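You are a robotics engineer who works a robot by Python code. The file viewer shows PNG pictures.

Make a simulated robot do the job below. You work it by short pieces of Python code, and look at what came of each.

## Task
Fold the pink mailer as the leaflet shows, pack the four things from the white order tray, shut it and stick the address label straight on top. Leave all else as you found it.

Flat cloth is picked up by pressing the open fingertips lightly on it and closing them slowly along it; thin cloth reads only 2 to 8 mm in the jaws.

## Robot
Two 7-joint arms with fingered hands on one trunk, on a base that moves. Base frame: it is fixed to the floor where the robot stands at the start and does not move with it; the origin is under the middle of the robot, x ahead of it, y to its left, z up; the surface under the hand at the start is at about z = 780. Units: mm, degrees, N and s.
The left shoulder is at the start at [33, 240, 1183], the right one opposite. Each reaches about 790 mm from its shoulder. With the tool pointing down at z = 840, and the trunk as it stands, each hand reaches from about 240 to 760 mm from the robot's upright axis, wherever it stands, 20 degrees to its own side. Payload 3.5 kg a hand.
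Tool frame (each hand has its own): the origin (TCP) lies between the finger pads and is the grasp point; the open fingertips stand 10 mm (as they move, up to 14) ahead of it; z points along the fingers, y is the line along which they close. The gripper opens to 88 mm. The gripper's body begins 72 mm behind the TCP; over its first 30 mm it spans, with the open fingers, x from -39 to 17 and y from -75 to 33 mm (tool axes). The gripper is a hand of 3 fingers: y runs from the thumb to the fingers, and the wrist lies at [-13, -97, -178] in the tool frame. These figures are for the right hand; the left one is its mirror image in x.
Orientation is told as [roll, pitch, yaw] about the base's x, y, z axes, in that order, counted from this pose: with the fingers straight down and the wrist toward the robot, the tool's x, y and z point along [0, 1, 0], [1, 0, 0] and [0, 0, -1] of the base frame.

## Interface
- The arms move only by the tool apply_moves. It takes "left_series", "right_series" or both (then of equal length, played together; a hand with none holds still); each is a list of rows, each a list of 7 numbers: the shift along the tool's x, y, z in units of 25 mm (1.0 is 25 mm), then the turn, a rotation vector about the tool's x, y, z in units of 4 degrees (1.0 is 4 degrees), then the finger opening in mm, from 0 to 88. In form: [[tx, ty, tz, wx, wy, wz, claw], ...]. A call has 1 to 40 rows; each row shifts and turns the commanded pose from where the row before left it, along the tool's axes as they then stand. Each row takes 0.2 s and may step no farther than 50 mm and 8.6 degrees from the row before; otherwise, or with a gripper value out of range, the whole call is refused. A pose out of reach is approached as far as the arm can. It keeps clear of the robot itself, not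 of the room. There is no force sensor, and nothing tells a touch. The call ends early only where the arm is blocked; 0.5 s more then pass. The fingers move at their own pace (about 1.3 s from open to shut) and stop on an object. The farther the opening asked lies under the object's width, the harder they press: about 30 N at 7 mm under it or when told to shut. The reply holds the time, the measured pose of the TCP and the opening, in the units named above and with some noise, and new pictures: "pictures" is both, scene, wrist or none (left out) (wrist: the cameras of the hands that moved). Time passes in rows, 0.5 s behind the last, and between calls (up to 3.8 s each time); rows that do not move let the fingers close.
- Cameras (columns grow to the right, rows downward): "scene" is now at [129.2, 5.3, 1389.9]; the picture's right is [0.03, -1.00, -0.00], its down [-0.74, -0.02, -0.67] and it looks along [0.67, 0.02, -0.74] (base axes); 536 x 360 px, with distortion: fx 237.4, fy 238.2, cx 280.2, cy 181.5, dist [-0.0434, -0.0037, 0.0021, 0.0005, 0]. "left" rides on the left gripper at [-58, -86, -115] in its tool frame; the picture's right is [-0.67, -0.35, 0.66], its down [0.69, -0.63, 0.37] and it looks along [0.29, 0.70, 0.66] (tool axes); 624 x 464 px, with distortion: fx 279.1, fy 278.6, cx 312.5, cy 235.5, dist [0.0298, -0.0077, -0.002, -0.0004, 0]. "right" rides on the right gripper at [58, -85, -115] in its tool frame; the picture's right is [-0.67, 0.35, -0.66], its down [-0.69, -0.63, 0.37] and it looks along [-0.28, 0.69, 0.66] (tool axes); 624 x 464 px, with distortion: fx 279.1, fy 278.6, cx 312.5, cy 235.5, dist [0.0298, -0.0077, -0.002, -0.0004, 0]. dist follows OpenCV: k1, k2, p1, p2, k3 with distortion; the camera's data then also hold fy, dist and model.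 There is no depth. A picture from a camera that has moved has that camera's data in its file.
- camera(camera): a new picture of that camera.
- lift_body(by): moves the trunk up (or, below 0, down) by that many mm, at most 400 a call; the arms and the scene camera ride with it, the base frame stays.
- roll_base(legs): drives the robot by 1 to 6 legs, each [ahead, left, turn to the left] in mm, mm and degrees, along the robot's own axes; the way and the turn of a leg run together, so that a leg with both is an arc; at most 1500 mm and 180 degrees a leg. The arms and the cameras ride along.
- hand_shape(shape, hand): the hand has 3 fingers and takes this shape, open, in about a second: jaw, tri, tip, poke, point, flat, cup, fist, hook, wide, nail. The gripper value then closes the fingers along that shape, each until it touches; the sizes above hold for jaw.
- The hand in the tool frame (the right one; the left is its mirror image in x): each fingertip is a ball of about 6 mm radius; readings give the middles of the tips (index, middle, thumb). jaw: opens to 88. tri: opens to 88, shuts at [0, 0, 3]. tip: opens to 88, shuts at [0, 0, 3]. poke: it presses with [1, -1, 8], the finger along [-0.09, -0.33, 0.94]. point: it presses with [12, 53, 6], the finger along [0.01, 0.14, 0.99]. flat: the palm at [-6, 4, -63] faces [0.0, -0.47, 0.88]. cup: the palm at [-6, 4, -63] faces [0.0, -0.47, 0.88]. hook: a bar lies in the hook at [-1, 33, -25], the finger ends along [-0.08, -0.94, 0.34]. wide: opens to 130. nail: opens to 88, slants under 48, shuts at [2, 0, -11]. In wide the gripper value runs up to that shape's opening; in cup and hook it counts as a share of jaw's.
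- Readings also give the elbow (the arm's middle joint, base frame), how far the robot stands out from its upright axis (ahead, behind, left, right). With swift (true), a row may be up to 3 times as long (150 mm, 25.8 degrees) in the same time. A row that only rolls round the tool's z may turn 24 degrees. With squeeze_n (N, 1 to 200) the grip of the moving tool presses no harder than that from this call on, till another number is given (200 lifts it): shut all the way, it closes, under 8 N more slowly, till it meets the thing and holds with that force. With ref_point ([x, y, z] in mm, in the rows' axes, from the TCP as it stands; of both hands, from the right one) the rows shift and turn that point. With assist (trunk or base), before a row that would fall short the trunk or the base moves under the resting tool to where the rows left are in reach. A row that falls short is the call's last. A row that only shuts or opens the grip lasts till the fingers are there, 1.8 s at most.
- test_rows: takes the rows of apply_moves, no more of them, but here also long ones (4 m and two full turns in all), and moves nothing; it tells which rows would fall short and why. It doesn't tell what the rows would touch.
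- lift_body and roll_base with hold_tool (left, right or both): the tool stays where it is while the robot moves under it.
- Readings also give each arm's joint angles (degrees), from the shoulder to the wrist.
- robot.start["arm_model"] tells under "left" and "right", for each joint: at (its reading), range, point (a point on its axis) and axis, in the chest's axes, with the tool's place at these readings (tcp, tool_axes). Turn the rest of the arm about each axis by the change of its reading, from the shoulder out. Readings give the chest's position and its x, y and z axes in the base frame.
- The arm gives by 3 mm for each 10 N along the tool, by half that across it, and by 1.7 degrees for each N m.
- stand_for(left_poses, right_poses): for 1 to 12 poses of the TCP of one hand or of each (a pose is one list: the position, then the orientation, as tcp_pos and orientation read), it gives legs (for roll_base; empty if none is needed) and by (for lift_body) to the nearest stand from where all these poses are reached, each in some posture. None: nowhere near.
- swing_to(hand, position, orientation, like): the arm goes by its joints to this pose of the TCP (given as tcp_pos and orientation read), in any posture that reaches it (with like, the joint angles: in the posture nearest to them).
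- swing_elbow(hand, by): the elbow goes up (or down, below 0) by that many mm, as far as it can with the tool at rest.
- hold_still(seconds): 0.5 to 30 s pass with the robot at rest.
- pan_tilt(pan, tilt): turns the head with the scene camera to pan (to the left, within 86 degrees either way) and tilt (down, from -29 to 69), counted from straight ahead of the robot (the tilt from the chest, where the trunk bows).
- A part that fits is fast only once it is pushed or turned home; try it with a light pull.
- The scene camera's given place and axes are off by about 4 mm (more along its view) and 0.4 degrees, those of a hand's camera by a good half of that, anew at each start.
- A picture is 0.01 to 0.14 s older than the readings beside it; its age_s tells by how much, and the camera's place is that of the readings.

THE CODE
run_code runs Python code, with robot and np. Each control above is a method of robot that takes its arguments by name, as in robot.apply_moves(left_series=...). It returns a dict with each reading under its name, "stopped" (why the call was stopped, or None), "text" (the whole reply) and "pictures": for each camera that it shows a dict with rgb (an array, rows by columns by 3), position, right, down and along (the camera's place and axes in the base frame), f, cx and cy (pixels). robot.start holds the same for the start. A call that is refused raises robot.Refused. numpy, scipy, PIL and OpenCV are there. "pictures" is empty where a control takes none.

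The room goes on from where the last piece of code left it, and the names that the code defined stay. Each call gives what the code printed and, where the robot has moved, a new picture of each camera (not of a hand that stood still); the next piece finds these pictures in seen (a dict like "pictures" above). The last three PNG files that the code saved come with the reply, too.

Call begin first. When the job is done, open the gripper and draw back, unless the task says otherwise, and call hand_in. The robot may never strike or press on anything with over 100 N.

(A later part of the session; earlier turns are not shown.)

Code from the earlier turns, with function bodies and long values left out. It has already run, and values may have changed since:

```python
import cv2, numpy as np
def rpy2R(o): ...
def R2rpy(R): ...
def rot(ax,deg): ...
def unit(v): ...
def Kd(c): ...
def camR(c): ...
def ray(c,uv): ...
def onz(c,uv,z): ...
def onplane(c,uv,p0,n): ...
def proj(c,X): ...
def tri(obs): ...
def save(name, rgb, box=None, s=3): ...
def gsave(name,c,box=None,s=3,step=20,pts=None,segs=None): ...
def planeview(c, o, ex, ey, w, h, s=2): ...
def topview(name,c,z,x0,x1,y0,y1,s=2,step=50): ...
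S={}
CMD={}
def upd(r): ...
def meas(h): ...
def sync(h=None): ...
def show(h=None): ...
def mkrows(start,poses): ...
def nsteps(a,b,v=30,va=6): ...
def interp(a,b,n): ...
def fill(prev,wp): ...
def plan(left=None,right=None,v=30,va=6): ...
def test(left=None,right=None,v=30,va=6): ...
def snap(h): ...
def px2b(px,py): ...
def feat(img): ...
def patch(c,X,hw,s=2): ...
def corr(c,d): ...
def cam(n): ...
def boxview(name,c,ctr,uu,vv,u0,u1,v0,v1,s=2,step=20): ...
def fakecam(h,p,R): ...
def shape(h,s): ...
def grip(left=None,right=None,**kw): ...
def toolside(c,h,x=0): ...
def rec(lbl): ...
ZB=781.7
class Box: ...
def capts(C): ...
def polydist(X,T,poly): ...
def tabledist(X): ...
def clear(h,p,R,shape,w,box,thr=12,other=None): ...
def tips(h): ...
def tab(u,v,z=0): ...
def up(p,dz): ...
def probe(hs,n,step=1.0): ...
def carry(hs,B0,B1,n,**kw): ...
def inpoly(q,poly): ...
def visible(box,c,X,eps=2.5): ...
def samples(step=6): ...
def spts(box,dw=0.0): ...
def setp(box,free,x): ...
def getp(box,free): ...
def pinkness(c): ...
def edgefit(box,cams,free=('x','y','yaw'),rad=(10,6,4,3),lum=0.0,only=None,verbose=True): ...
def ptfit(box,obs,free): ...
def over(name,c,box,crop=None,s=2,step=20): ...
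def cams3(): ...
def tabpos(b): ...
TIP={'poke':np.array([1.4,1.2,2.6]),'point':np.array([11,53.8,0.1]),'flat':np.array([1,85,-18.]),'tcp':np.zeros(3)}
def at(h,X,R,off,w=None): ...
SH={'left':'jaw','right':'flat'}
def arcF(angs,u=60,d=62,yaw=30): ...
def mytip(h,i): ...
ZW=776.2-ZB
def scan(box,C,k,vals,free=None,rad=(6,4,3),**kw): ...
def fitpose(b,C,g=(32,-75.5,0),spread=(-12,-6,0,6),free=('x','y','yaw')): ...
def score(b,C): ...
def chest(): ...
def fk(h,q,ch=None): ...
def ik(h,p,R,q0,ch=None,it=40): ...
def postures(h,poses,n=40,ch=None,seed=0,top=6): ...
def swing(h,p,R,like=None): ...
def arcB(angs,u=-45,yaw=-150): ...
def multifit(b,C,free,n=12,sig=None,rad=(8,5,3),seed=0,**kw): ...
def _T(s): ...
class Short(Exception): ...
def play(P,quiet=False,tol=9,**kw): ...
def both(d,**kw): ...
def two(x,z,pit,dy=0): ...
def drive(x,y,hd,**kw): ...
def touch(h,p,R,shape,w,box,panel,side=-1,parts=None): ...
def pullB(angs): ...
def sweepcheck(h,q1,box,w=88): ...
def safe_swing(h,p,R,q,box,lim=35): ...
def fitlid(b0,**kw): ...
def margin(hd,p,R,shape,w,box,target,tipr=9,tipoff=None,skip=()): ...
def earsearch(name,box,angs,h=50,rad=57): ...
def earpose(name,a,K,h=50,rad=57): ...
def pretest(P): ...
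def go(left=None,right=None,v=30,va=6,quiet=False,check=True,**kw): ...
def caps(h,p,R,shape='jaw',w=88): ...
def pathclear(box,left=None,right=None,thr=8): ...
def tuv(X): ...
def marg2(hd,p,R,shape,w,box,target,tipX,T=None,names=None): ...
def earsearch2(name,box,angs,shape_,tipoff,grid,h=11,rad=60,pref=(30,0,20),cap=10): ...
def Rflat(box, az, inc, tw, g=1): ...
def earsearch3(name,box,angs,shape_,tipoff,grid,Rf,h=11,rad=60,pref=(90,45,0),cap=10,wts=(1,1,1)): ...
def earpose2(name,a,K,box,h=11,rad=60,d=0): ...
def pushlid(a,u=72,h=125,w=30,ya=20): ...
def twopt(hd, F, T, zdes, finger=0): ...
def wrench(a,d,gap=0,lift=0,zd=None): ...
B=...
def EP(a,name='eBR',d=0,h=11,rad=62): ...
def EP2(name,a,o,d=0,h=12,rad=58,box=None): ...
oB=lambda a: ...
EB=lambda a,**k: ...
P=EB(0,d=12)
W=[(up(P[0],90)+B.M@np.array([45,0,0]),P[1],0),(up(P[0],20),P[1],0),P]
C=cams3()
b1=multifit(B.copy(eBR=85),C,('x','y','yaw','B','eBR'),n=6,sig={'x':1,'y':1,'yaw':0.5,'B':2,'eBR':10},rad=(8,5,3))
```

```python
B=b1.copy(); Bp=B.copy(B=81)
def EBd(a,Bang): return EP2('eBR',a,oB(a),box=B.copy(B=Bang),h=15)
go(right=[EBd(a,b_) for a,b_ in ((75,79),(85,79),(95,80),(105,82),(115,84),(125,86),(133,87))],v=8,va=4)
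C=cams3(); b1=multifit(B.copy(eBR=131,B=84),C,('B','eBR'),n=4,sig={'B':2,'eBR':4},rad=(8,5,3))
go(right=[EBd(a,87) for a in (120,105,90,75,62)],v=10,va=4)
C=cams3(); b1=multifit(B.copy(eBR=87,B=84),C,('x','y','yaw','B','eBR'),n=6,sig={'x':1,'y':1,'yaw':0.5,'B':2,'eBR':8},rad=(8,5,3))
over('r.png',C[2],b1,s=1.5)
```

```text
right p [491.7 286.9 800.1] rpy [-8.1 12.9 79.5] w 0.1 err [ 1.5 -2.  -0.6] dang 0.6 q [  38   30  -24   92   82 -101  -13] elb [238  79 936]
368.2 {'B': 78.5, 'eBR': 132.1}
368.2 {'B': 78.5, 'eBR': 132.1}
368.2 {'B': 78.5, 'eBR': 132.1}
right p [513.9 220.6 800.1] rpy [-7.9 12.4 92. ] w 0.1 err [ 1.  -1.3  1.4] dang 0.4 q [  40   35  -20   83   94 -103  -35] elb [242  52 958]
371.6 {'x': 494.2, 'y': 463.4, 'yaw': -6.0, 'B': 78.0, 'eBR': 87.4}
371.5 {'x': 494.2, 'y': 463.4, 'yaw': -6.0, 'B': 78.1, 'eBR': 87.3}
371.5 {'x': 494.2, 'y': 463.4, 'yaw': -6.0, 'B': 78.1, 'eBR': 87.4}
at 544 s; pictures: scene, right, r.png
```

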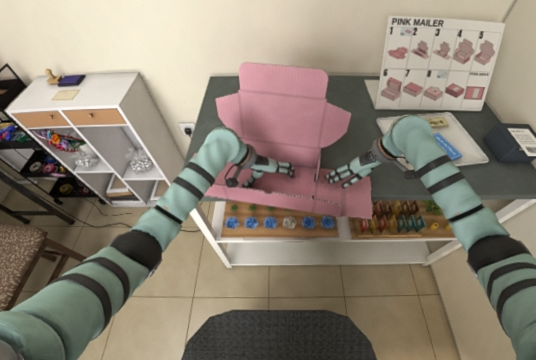

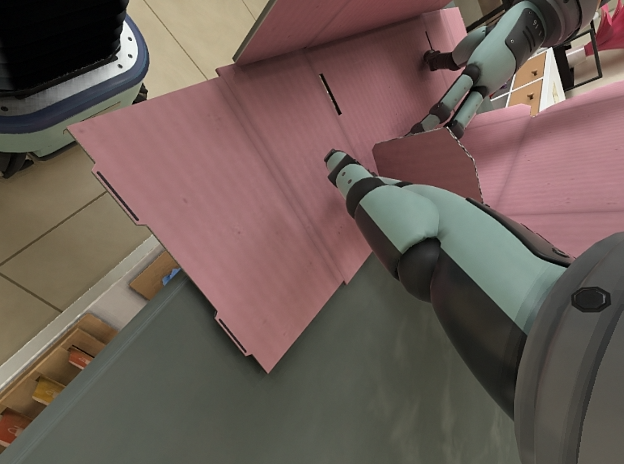

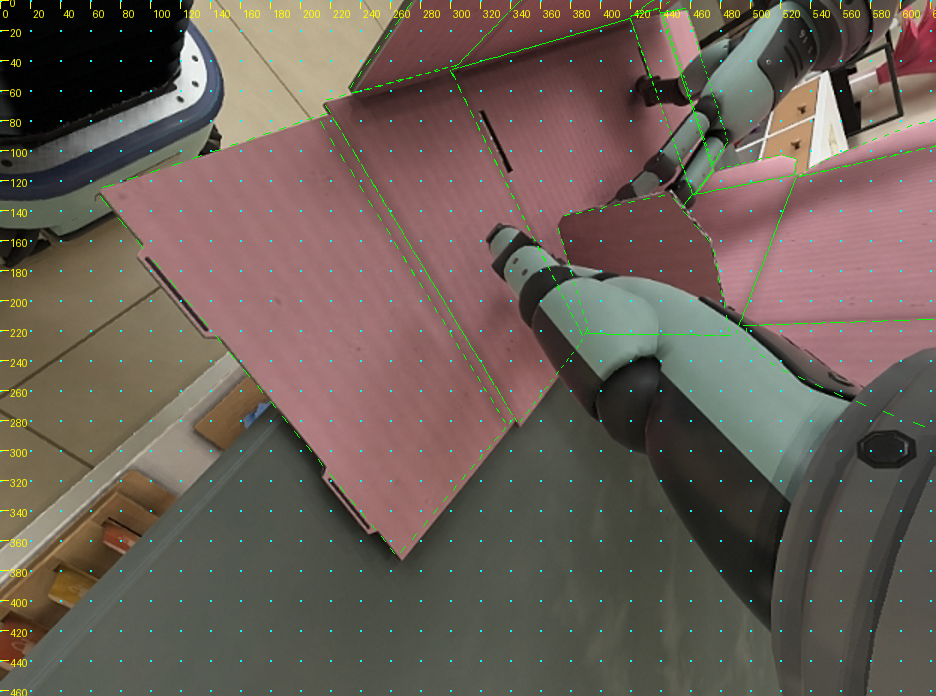

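```python
B=b1.copy()
oF=lambda a:(np.interp(a,[0,50,100,135],[65,72,92,112]),np.interp(a,[0,50,135],[38,30,27]),-20)
EF=lambda a,**k:EP2('eFR',a,oF(a),h=11.5,**k)
P=EF(0,d=12)
W=[(CMD['right'][0]+B.M@np.array([40,0,40]),),(B.P(300,-40,90),Rflat(B,75,40,-15),0),(P[0]+B.M@np.array([45,-5,25]),P[1],0),P]
pathclear(B,right=W,thr=20)
for a in (0,15,30,45,60,90,120,133):
    Q=EF(a); print(a,np.round(Q[0]),[np.round(B.inv(Q[0]+Q[1]@TIP[k])) for k in ('flatI','flat')],clear('right',Q[0],Q[1],'flat',0,B.copy(eFR=a),thr=12,other=('left',*meas('left'),'wide',130)))
r=test(right=W+[EF(a) for a in (0,30,60,90,120,133)])
```

```text
clear: {('right', 'SR'): (('mid', 13.3), '26/26'), ('right', 'table'): (('mid', 17.3), '1/26'), ('right', 'eFR'): (('mid', 12.1), '26/26')}
0 [361. 213. 802.] [array([ 178., -103.,   14.]), array([176., -82.,  11.])] {'eFR': ('mid', 0.1), 'SR': ('mid', 4.6)}
15 [379. 211. 806.] [array([179., -87.,  15.]), array([176., -67.,  11.])] {'eFR': ('mid', 0.1), 'SR': ('mid', 3.2)}
30 [397. 213. 809.] [array([175., -73.,  15.]), array([171., -52.,  11.])] {'eFR': ('mid', 0.1), 'SR': ('mid', 3.2)}
45 [414. 219. 813.] [array([168., -60.,  16.]), array([164., -39.,  11.])] {'eFR': ('mid', 0.1), 'SR': ('mid', 3.2)}
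60 [433. 227. 815.] [array([159., -49.,  16.]), array([153., -29.,  11.])] {'eFR': ('mid', 0.1), 'SR': ('mid', 3.2), 'table': ('mid', 10.4)}
90 [466. 253. 816.] [array([135., -35.,  16.]), array([125., -17.,  11.])] {'base': ('mid', 4.0), 'eFR': ('mid', 0.1), 'SR': ('mid', 3.0), 'table': ('mid', 5.0)}
120 [491. 288. 817.] [array([108., -34.,  15.]), array([ 94., -19.,  11.])] {'base': ('mid', 2.4), 'eFR': ('mid', 0.1), 'table': ('mid', 4.4)}
133 [498. 307. 818.] [array([ 96., -37.,  15.]), array([ 80., -24.,  11.])] {'base': ('mid', 2.2), 'eFR': ('mid', 0.1), 'table': ('mid', 4.2)}
every row is in reach
right fingertips at the last pose, as now bent (base frame): [[448.0, 370.0, 796.0], [462.0, 384.0, 791.0], [435.0, 336.0, 825.0]]
at 544 s; pictures: scene
```

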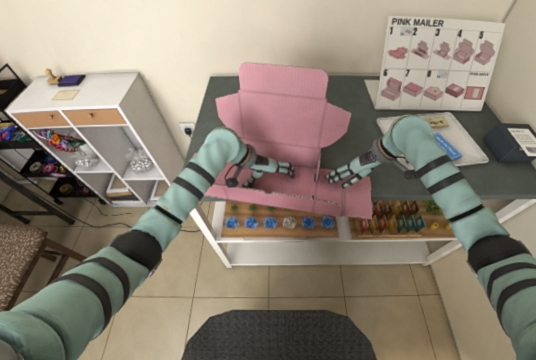

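```python
EF=lambda a,**k:EP2('eFR',a,oF(a),h=13,**k)
go(right=W[:3],v=22); go(right=[EF(0,d=10)],v=8); print(tips('right'))
go(right=[EF(a) for a in (0,8,16,25,35)],v=5,va=3)
C=cams3(); b1=multifit(B.copy(eFR=32),C,('x','y','yaw','F','eFR','B'),n=4,sig={'x':1,'y':1,'yaw':0.5,'F':2,'eFR':4,'B':1},rad=(8,5,3))
over('r.png',C[2],b1,s=1.5)
```

```text
right p [339.4 167.6 827.7] rpy [-12.9  17.6  71.5] w 0.1 err [ 0.3 -2.2  0.8] dang 0.5 q [   8   51  -13  132   84 -102    1] elb [ 95 -51 960]
right p [350.5 212.3 804.3] rpy [-12.7  17.8  71.6] w 0.1 err [-0.2 -1.5  0.9] dang 0.6 q [  14   44  -21  128   76 -105    5] elb [116 -14 929]
[[363.3 296.6 796. ]
 [383.7 295.8 793.4]
 [328.  276.9 819.1]]
right p [402.7 212.3 813.5] rpy [-11.6  23.1  76.8] w 0.1 err [-0.4 -2.2  1.4] dang 0.5 q [  26   43  -25  117   84 -111    2] elb [177   2 945]
386.6 {'x': 493.9, 'y': 462.5, 'yaw': -6.0, 'F': 90.2, 'eFR': 35.7, 'B': 78.4}
386.4 {'x': 493.8, 'y': 462.5, 'yaw': -5.9, 'F': 90.2, 'eFR': 35.8, 'B': 78.4}
383.9 {'x': 493.8, 'y': 462.4, 'yaw': -5.8, 'F': 88.4, 'eFR': 36.1, 'B': 78.3}
at 553 s; pictures: scene, right, r.png
```

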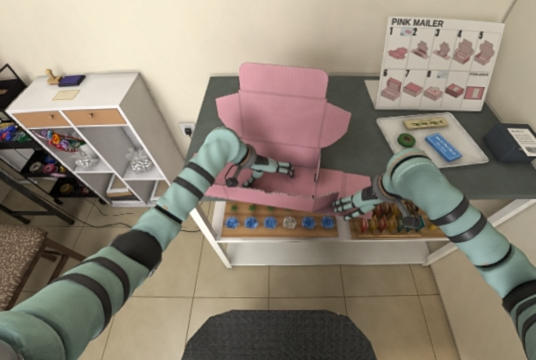

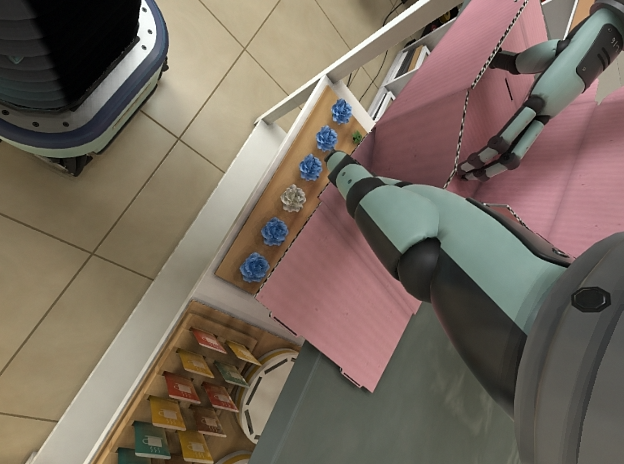

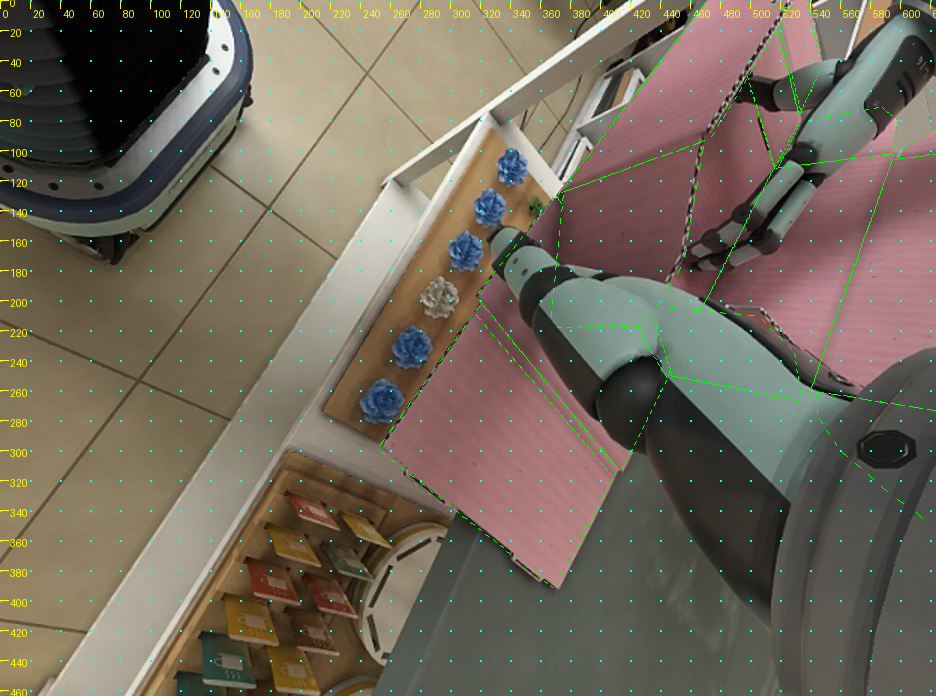

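```python
go(right=[EF(a) for a in (45,55,65,75,85,95,105,115,124,133)],v=7,va=3)
C=cams3(); b1=multifit(B.copy(eFR=131),C,('F','eFR'),n=4,sig={'F':2,'eFR':4},rad=(8,5,3))
go(right=[EF(a) for a in (120,105,90,75,62)],v=10,va=4)
C=cams3(); b1=multifit(B.copy(eFR=86,F=88),C,('x','y','yaw','F','eFR'),n=6,sig={'x':1,'y':1,'yaw':0.5,'F':2,'eFR':8},rad=(8,5,3))
over('r.png',C[2],b1,s=1.5); over('l.png',C[1],b1,s=1.5)
```

```text
right p [497.3 304.3 817.3] rpy [-10.   27.9 118.1] w 0.1 err [-0.8 -2.4 -1.5] dang 0.2 q [  49   29  -34   88   92 -115  -36] elb [276  98 969]
336.4 {'F': 87.9, 'eFR': 132.1}
336.4 {'F': 87.9, 'eFR': 132.1}
336.4 {'F': 87.9, 'eFR': 132.1}
right p [437.  227.9 815.1] rpy [-11.1  25.5  83.7] w 0.1 err [ 1.1 -0.7 -1.3] dang 0.3 q [  34   40  -28  109   86 -113   -4] elb [213  24 955]
372.0 {'x': 493.6, 'y': 461.9, 'yaw': -5.9, 'F': 87.8, 'eFR': 89.2}
371.9 {'x': 493.5, 'y': 461.8, 'yaw': -5.8, 'F': 87.9, 'eFR': 89.7}
371.9 {'x': 493.6, 'y': 461.9, 'yaw': -5.9, 'F': 87.8, 'eFR': 89.5}
at 561 s; pictures: scene, right, r.png, l.png
```

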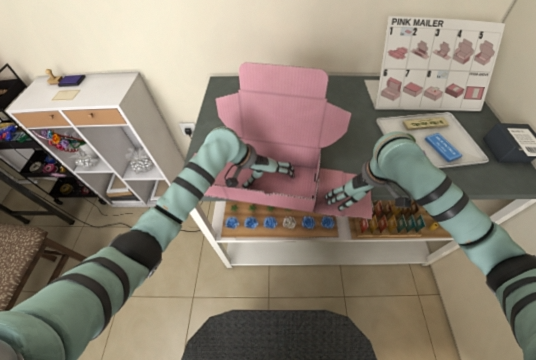

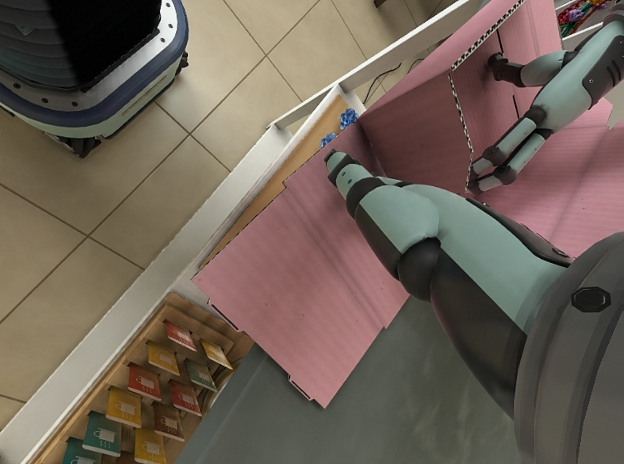

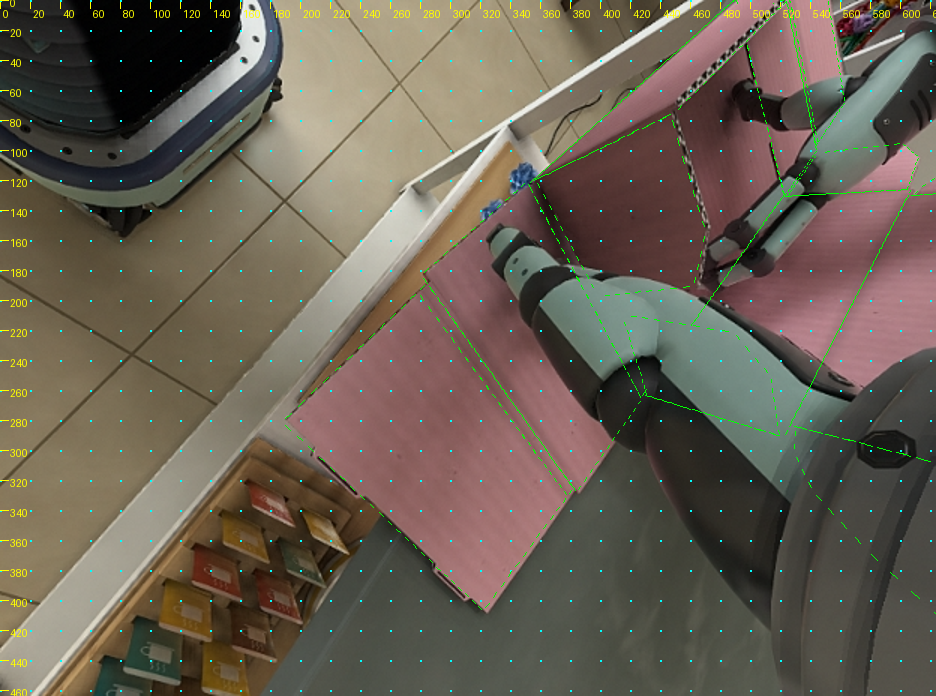

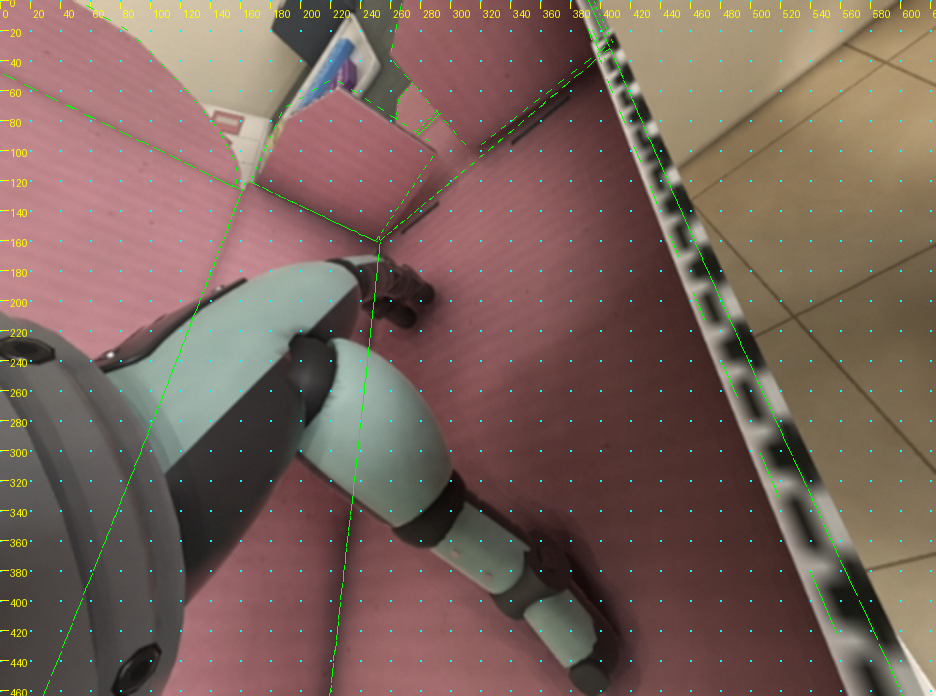

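```python
B=b1.copy()
go(right=[(CMD['right'][0]+B.M@np.array([60,0,50]),),(B.P(300,-10,150),B.O(0,0,80),0)],v=25)
shape('right','wide'); SH['right']='wide'; sync('right'); CMD['right'][2]=130
C=cams3(); B=multifit(B,C,('x','y','yaw','F','eFR','B','eBR'),n=4,sig={'x':1,'y':1,'yaw':0.5,'F':1,'eFR':3,'B':1,'eBR':4},rad=(8,5,3))
over('r.png',C[2],B,s=1.5)
for u,v,ya in [(25,10,85),(20,10,80),(25,15,90),(15,10,75)]:
    p=B.P(u,v,ZW-6.5); R=B.O(0,0,ya); t=[p+R@np.array([0,s*72,0]) for s in (-1,1)]
    print(u,v,ya,clear('right',p,R,'wide',130,B.copy(eBL=135,eFL=135),thr=25),[tuv(x)[:2] for x in t])
```

```text
right p [452.3 162.2 932.3] rpy [-0.2  0.3 74.3] w 0.1 err [-0.7 -2.3  0.6] dang 0.4 q [  31   54   -5  104  120 -106   -6] elb [ 194  -41 1002]
504.2 {'x': 492.9, 'y': 460.7, 'yaw': -5.7, 'F': 88.3, 'eFR': 88.3, 'B': 78.0, 'eBR': 89.2}
503.4 {'x': 493.0, 'y': 460.7, 'yaw': -5.7, 'F': 88.3, 'eFR': 88.2, 'B': 78.0, 'eBR': 93.2}
503.3 {'x': 493.0, 'y': 460.7, 'yaw': -5.7, 'F': 88.3, 'eFR': 88.2, 'B': 78.0, 'eBR': 93.1}
25 10 85 {'base': ('index', -6.8), 'F': ('cam', 17.9), 'eBL': ('mid', 19.1), 'eBR': ('wrist', 18.9), 'eFR': ('cam', 14.7), 'SR': ('thumb', 16.6), 'table': ('thumb', -6.5)} [array([381.8,  29.3]), array([242.5,  65.7])]
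20 10 80 {'base': ('index', -6.8), 'F': ('cam', 14.3), 'eBL': ('mid', 15.8), 'eBR': ('wrist', 22.4), 'eFR': ('cam', 18.0), 'SR': ('thumb', 22.4), 'table': ('thumb', -6.5)} [array([375.1,  24.1]), array([239.4,  72.5])]
25 15 90 {'base': ('index', -6.8), 'eBL': ('mid', 18.2), 'eBR': ('wrist', 16.1), 'eFR': ('cam', 14.5), 'SR': ('thumb', 16.3), 'table': ('thumb', -6.5)} [array([384. ,  40.3]), array([242. ,  64.4])]
15 10 75 {'base': ('index', -6.8), 'F': ('cam', 12.2), 'eBL': ('index', 10.0), 'eFR': ('cam', 24.1), 'table': ('thumb', -6.5)} [array([367.8,  19.1]), array([236.9,  79.2])]
at 564 s; pictures: scene, right, r.png
```

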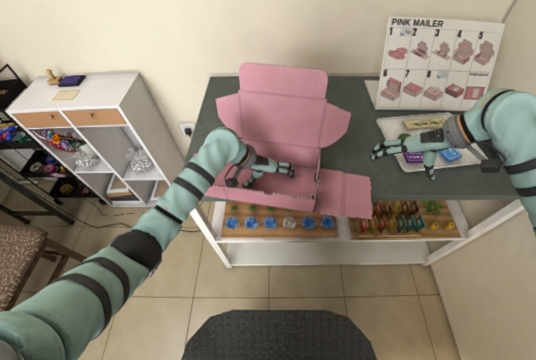

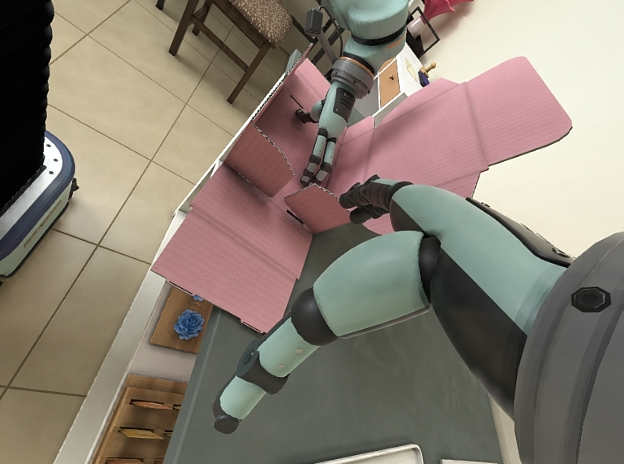

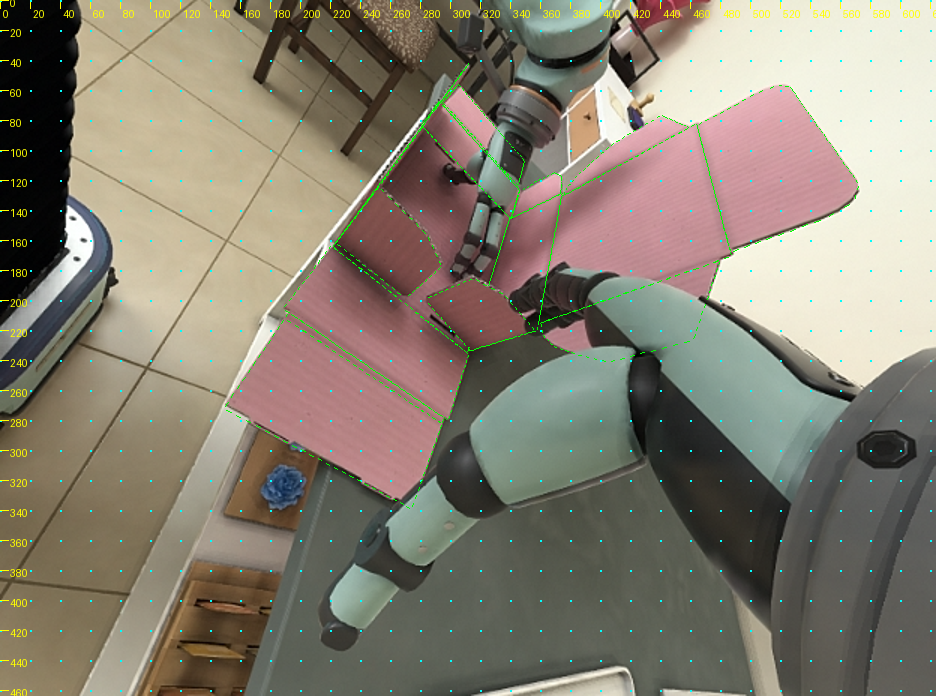

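```python
go(left=[(up(CMD['left'][0],14),)],v=5,quiet=True)
W=[(B.P(-20,0,120),),(B.P(-150,-20,160),B.O(0,0,-75),130),(B.P(-280,0,150),B.O(0,0,-80),130)]
pathclear(B,left=W,thr=15)
go(left=W,v=25)
shape('left','flat'); SH['left']='flat'; sync('left'); CMD['left'][2]=0; grip(left=0)
C=cams3(); B=multifit(B.copy(eBR=95),C,('x','y','yaw','F','eFR','B','eBR'),n=5,sig={'x':1,'y':1,'yaw':0.5,'F':1,'eFR':3,'B':1,'eBR':4},rad=(8,5,3))
over('s.png',C[0],B,crop=(170,50,390,230),s=5); over('l.png',C[1],B,s=1.5); print(S['left_fingertips'])
```

```text
clear: {}
left p [519.5 738.6 931.2] rpy [ -0.2  -0.3 -85.4] w 129.4 err [-1.1 -0.7 -0.5] dang 0.5 q [  56   42  -11   62  126 -126  -29] elb [ 243  824 1041]
637.9 {'x': 492.9, 'y': 462.3, 'yaw': -5.8, 'F': 89.8, 'eFR': 89.0, 'B': 78.0, 'eBR': 88.0}
637.8 {'x': 493.0, 'y': 462.3, 'yaw': -5.8, 'F': 89.7, 'eFR': 88.9, 'B': 78.0, 'eBR': 88.0}
636.2 {'x': 492.9, 'y': 461.8, 'yaw': -5.8, 'F': 89.8, 'eFR': 89.5, 'B': 78.0, 'eBR': 88.5}
[[-9.6, 80.0, -20.7], [9.3, 88.8, -16.4], [-33.3, 48.6, -40.0]]
at 576 s; pictures: scene, right, left, s.png, l.png
```

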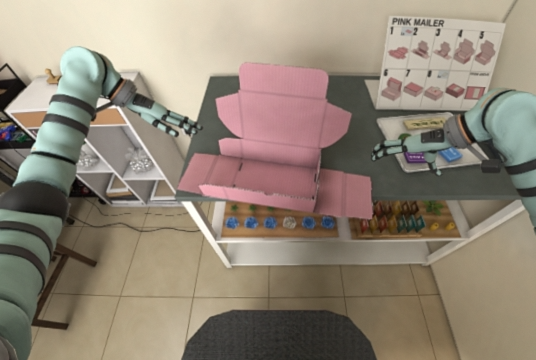

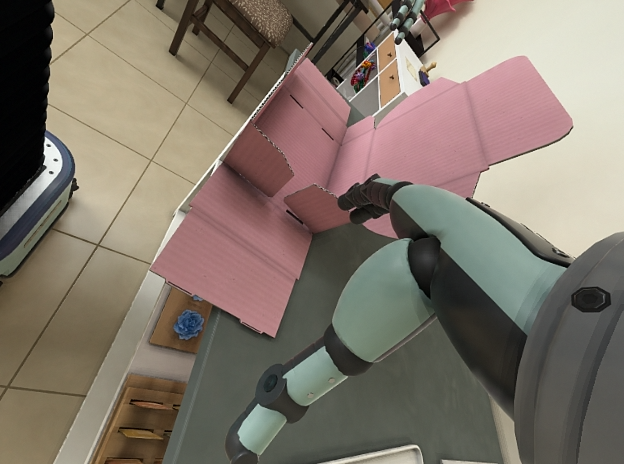

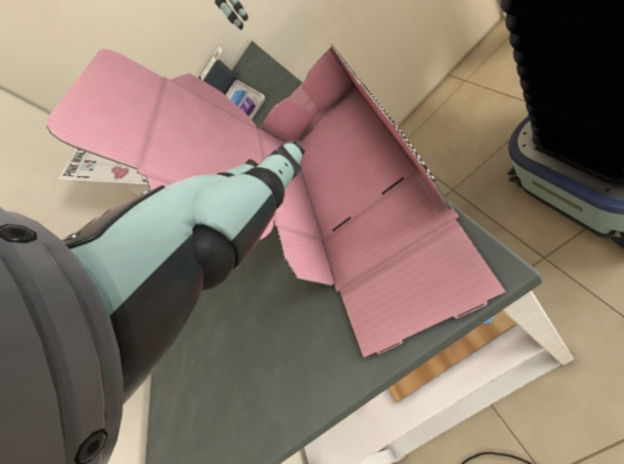

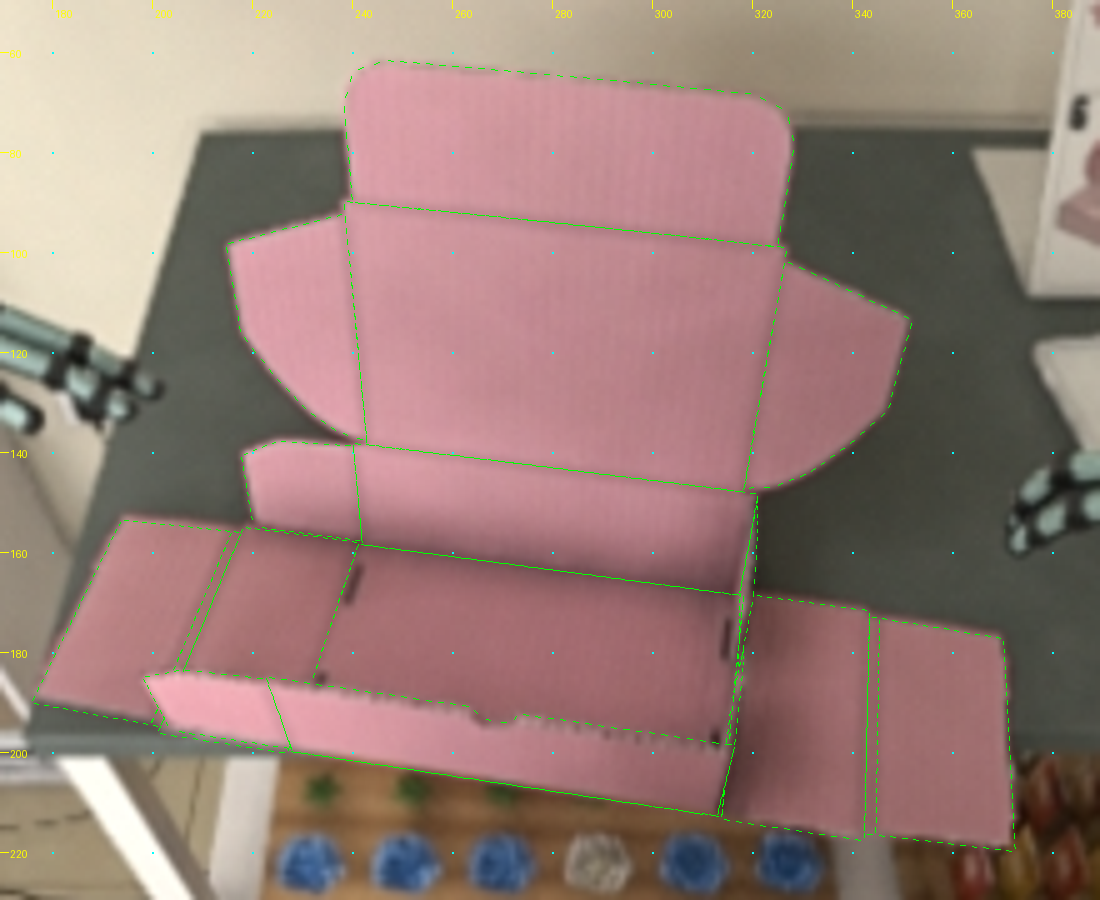

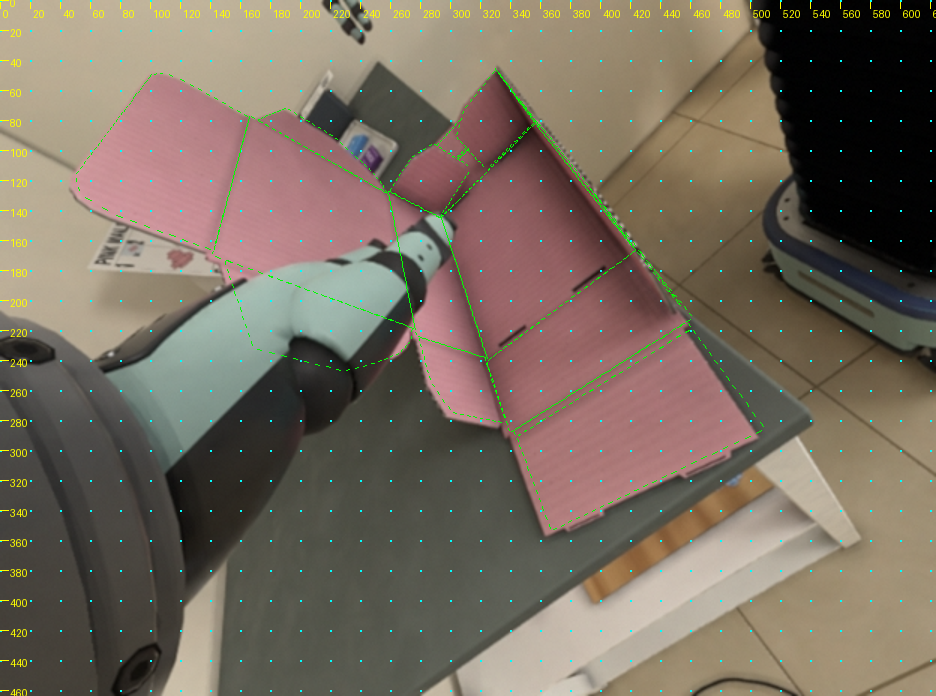

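```python
B.a['eBR']=93
oBL=lambda a:(np.interp(a,[0,40,100],[95,95,75]),42,-12)
EBL=lambda a,**k:EP2('eBL',a,oBL(a),**k)
oFL=lambda a:(np.interp(a,[0,50,100,135],[58,68,90,108]),np.interp(a,[0,50,135],[38,30,27]),-20)
EFL=lambda a,**k:EP2('eFL',a,oFL(a),h=13,**k)
P=EBL(0,d=12); WL=[(up(P[0],90)+B.M@np.array([-45,0,0]),P[1],0),(up(P[0],20),P[1],0),P]
r=test(left=WL+[EBL(a) for a in (0,30,60,90,120,133,60)]+[EFL(0,d=12)]+[EFL(a) for a in (30,60,90,133)])
postures('left',[EBL(a)[:2] for a in (0,60,133)],top=3); postures('left',[EFL(a)[:2] for a in (0,60,133)],top=3);
postures('right',[(B.P(22,12,-12),B.O(0,0,85))],top=3);
```

```text
left hand would fall short: row 3, 4, 5, 9 (row 3: the arm is stretched; short by 19.0 mm and 3.0 degrees; another posture of the arm reaches the last pose; with assist the robot looks for a place from which the rows are in reach)
left fingertips at the last pose, as now bent (base frame): [[468.0, 559.0, 796.0], [480.0, 542.0, 791.0], [459.0, 592.0, 824.0]]
no posture
margin 38 [  20   30   -1  106   86 -118  -27] -> [  50   19  -19   73   87 -125  -62] elbow [ 99 804 903] [246 724 964]
margin 37 [ 27  58 -28 107  90 -83 -26] -> [  59   34  -44   73   99 -104  -64] elbow [ 114  901 1004] [ 264  775 1017]
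margin 37 [  37   68  -45  107 -126   69  117] -> [  70   42  -67   74 -121   85   63] elbow [ 132  920 1057] [ 281  793 1074]
margin 54 [ 69  31 -77  70 104 -45 -21] -> [ 69  31 -77  70 104 -45 -21] elbow [ 332  127 1043] [ 332  127 1043]
margin 46 [ 54  23 -47  70  88 -68 -18] -> [ 54  23 -47  70  88 -68 -18] elbow [292 142 972] [292 142 972]
margin 32 [  53   21  -44   70 -132   70  123] -> [  53   21  -44   70 -132   70  123] elbow [287 146 966] [287 146 966]
at 576 s; pictures: scene
```

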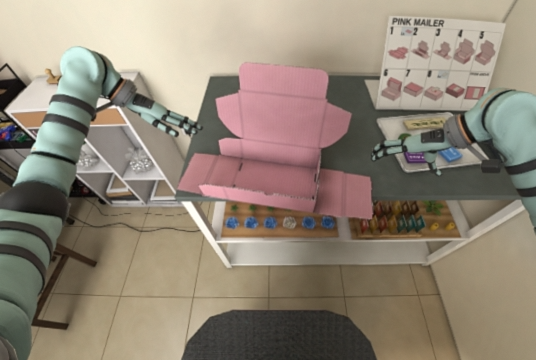

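```python
drive(45,462,4.0); CMD['left'][2]=0; CMD['right'][2]=130
C=cams3(); B=multifit(B,C,('x','y','yaw','F','B'),n=4,sig={'x':2,'y':2,'yaw':0.5,'F':1,'B':1},rad=(8,5,3))
over('s.png',C[0],B,crop=(180,50,420,240),s=4)
P=EBL(0,d=12); WL=[(up(P[0],90)+B.M@np.array([-45,0,0]),P[1],0),(up(P[0],20),P[1],0),P]
r=test(left=WL+[EBL(a) for a in (0,30,60,90,120,133,60)]+[EFL(0,d=12)]+[EFL(a) for a in (30,60,90,133)])
R=B.O(0,0,85); WR=[(B.P(120,0,150),R,130),(B.P(22,8,120),R,130),(B.P(22,10,ZW+10),R,130)]
pathclear(B,right=WR,thr=20); r=test(right=WR)
```

```text
None [42.9, 466.1, 4.0]
539.9 {'x': 494.7, 'y': 463.3, 'yaw': -6.2, 'F': 85.5, 'B': 78.7}
539.7 {'x': 494.7, 'y': 463.3, 'yaw': -6.2, 'F': 85.5, 'B': 78.7}
539.4 {'x': 494.7, 'y': 463.2, 'yaw': -6.1, 'F': 87.7, 'B': 78.7}
every row is in reach
left fingertips at the last pose, as now bent (base frame): [[469.0, 561.0, 801.0], [481.0, 544.0, 796.0], [460.0, 594.0, 829.0]]
clear: {('right', 'eBR'): (('thumb', 13.9), '30/31'), ('right', 'base'): (('thumb', 7.6), '31/31'), ('right', 'eFR'): (('thumb', 19.9), '31/31'), ('right', 'table'): (('thumb', 9.6), '31/31')}
every row is in reach
right fingertips at the last pose, as now bent (base frame): [[511.0, 508.0, 800.0], [525.0, 507.0, 799.0], [489.0, 370.0, 800.0]]
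at 578 s; pictures: scene, right, left, s.png
```

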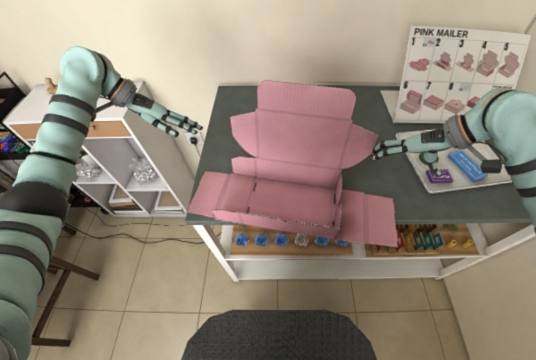

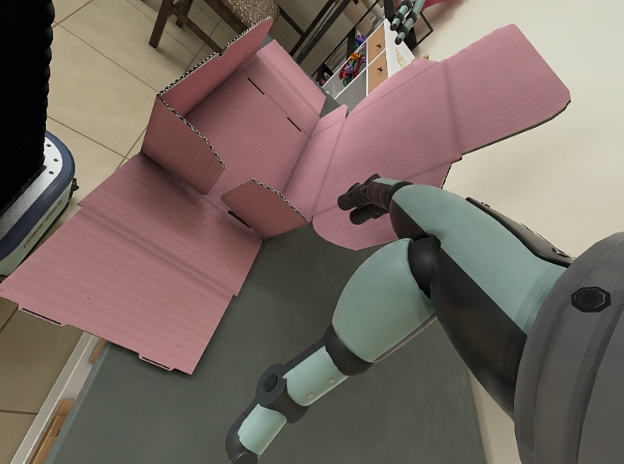

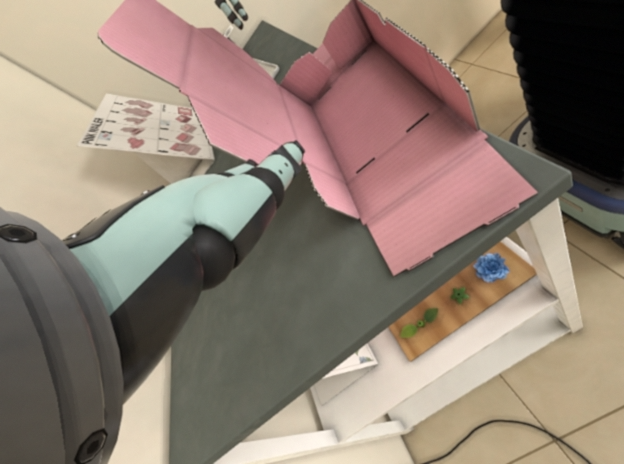

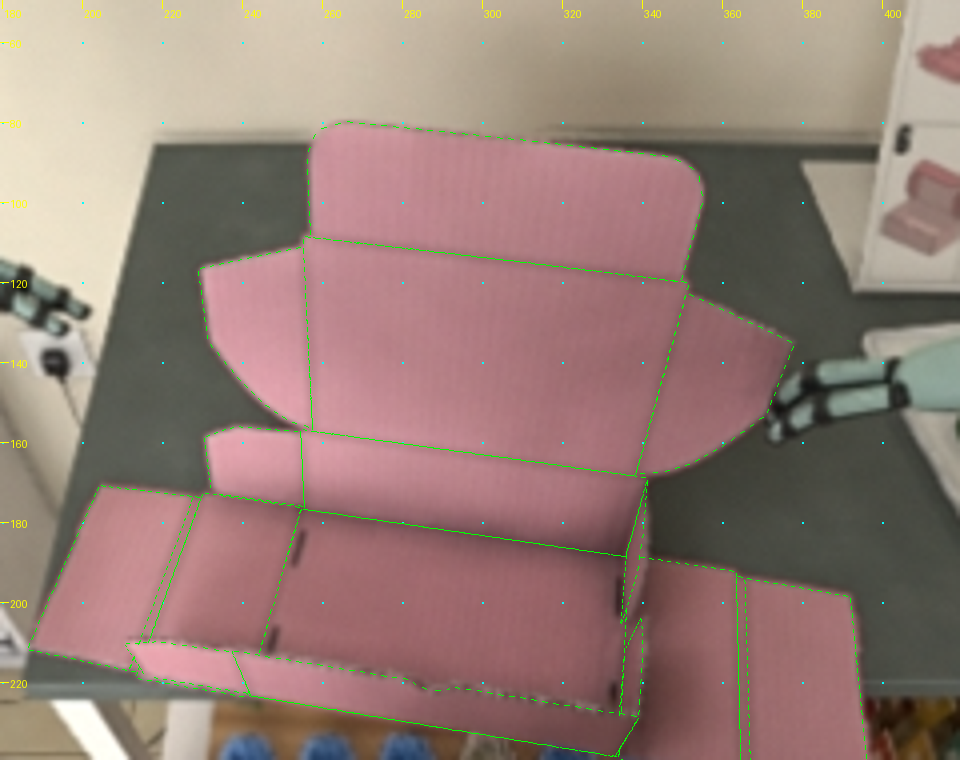

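```python
B.a['F']=87.5
go(right=WR,v=22)
go(right=[(B.P(22,10,ZW+1),)],v=5); go(right=[(B.P(22,10,ZW-6.5),)],v=3); print(tips('right'))
pathclear(B,left=WL,thr=15)
go(left=WL[:2],v=22); go(left=WL[2:],v=6); print(tips('left'))
go(left=[EBL(a) for a in (0,8,16,25,35)],v=5,va=3)
C=cams3(); b1=multifit(B.copy(eBL=33),C,('x','y','yaw','B','eBL'),n=4,sig={'x':1,'y':1,'yaw':0.5,'B':2,'eBL':4},rad=(8,5,3))
over('l.png',C[1],b1,s=1.5)
```

```text
right p [503.8 438.7 789.3] rpy [ 0.2  0.  78.6] w 129.2 err [ 1.5 -1.7  3.1] dang 0.3 q [ 34  24 -29  97  81 -89  -7] elb [283 151 912]
right p [501.3 437.5 779.9] rpy [ 0.2  0.  78.6] w 129.2 err [-1.  -2.9  2.7] dang 0.3 q [ 34  24 -30  96  80 -88  -8] elb [280 154 912]
right p [503.7 440.1 776.2] rpy [ 0.  -0.8 78.5] w 129.3 err [ 1.4 -0.3  6.5] dang 0.9 q [ 33  23 -29  95  80 -86 -10] elb [277 155 908]
[[512.  509.9 789.5]
 [527.  508.8 789.1]
 [489.5 369.3 788.3]]
clear: {('left', 'eBL'): (('index', 6.4), '13/17'), ('left', 'table'): (('mid', 1.6), '17/17')}
left p [649.7 703.1 811.2] rpy [   8.4   12.5 -108.4] w 80.5 err [-0.9 -0.3  0.2] dang 0.2 q [  68   21  -18   31   93 -106  -76] elb [ 366  764 1043]
left p [651.2 705.  790.3] rpy [   8.4   12.5 -108.2] w 80.5 err [ 0.6  1.6 -0.7] dang 0.2 q [  70   19  -18   22   91 -100  -84] elb [ 372  750 1048]
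[[613.6 630.8 791.6]
 [629.4 616.9 788.2]
 [597.2 664.9 813.7]]
left p [601.7 702.  798.3] rpy [   8.4   12.6 -108.1] w 0.0 err [ 0.7 -0.5  1.4] dang 0.3 q [  53   26  -18   59   98 -112  -61] elb [318 804 982]
357.0 {'x': 496.9, 'y': 464.1, 'yaw': -6.3, 'B': 79.8, 'eBL': 34.4}
356.5 {'x': 496.8, 'y': 464.0, 'yaw': -6.3, 'B': 79.8, 'eBL': 34.3}
353.4 {'x': 496.8, 'y': 463.9, 'yaw': -6.3, 'B': 79.9, 'eBL': 25.5}
at 590 s; pictures: scene, right, left, l.png
```

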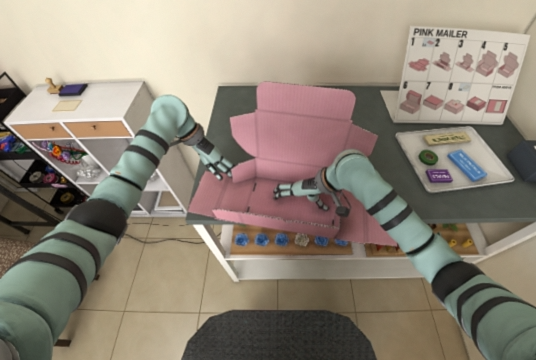

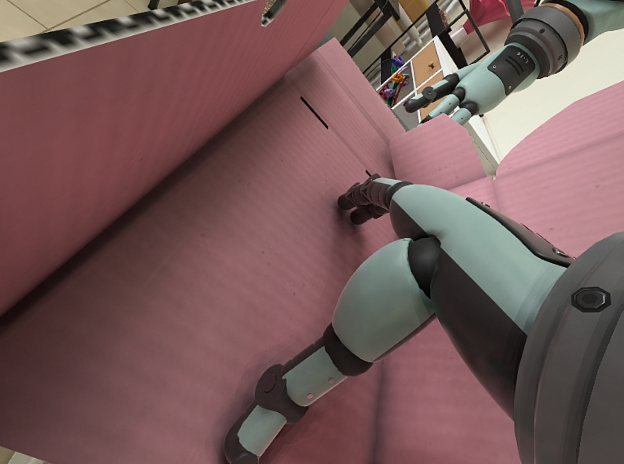

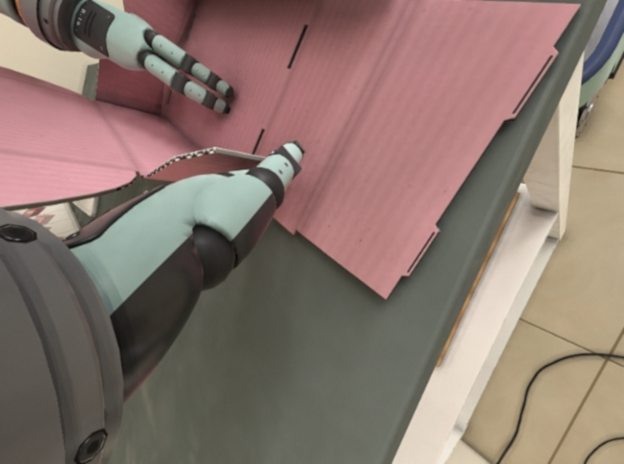

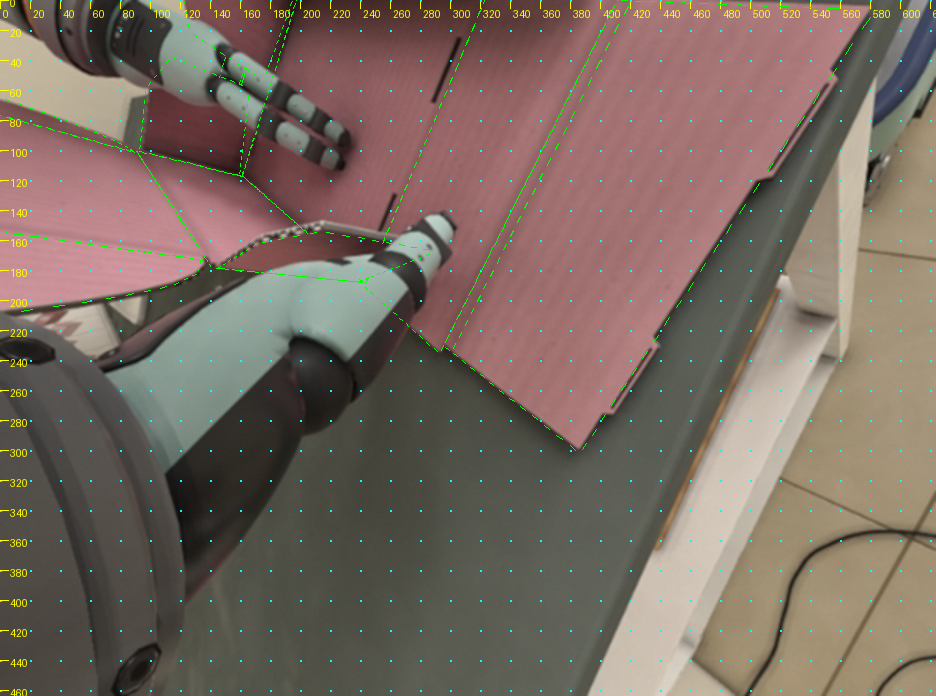

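```python
B=b1.copy(eBL=0)
go(left=[EBL(a,h=13) for a in (45,55,65,75,85,95,105,115,124,131)],v=7,va=3)
C=cams3(); b1=multifit(B.copy(eBL=130),C,('B','eBL'),n=4,sig={'B':2,'eBL':4},rad=(8,5,3))
go(left=[EBL(a,h=13) for a in (120,105,90,75,62)],v=10,va=4)
C=cams3(); b1=multifit(B.copy(eBL=86),C,('x','y','yaw','B','eBL'),n=6,sig={'x':1,'y':1,'yaw':0.5,'B':2,'eBL':8},rad=(8,5,3))
over('l.png',C[1],b1,s=1.5); over('r.png',C[2],b1,s=1.5)
```

```text
left p [527.  636.3 804.1] rpy [  8.3  12.4 -88.9] w 0.0 err [-0.1 -0.  -0.5] dang 0.5 q [  39   26  -23   92   89 -108  -25] elb [262 819 931]
380.5 {'B': 79.1, 'eBL': 132.3}
380.5 {'B': 79.1, 'eBL': 132.3}
380.5 {'B': 79.1, 'eBL': 132.2}
left p [566.2 694.7 802.3] rpy [   8.3   12.3 -101.1] w 0.0 err [-0.  -0.1  0.2] dang 0.2 q [  45   29  -20   75   99 -111  -47] elb [288 832 962]
383.3 {'x': 496.7, 'y': 464.1, 'yaw': -6.3, 'B': 77.5, 'eBL': 91.1}
382.5 {'x': 496.7, 'y': 464.1, 'yaw': -6.3, 'B': 77.5, 'eBL': 91.1}
382.4 {'x': 496.8, 'y': 464.1, 'yaw': -6.3, 'B': 77.5, 'eBL': 91.2}
at 599 s; pictures: scene, left, l.png, r.png
```

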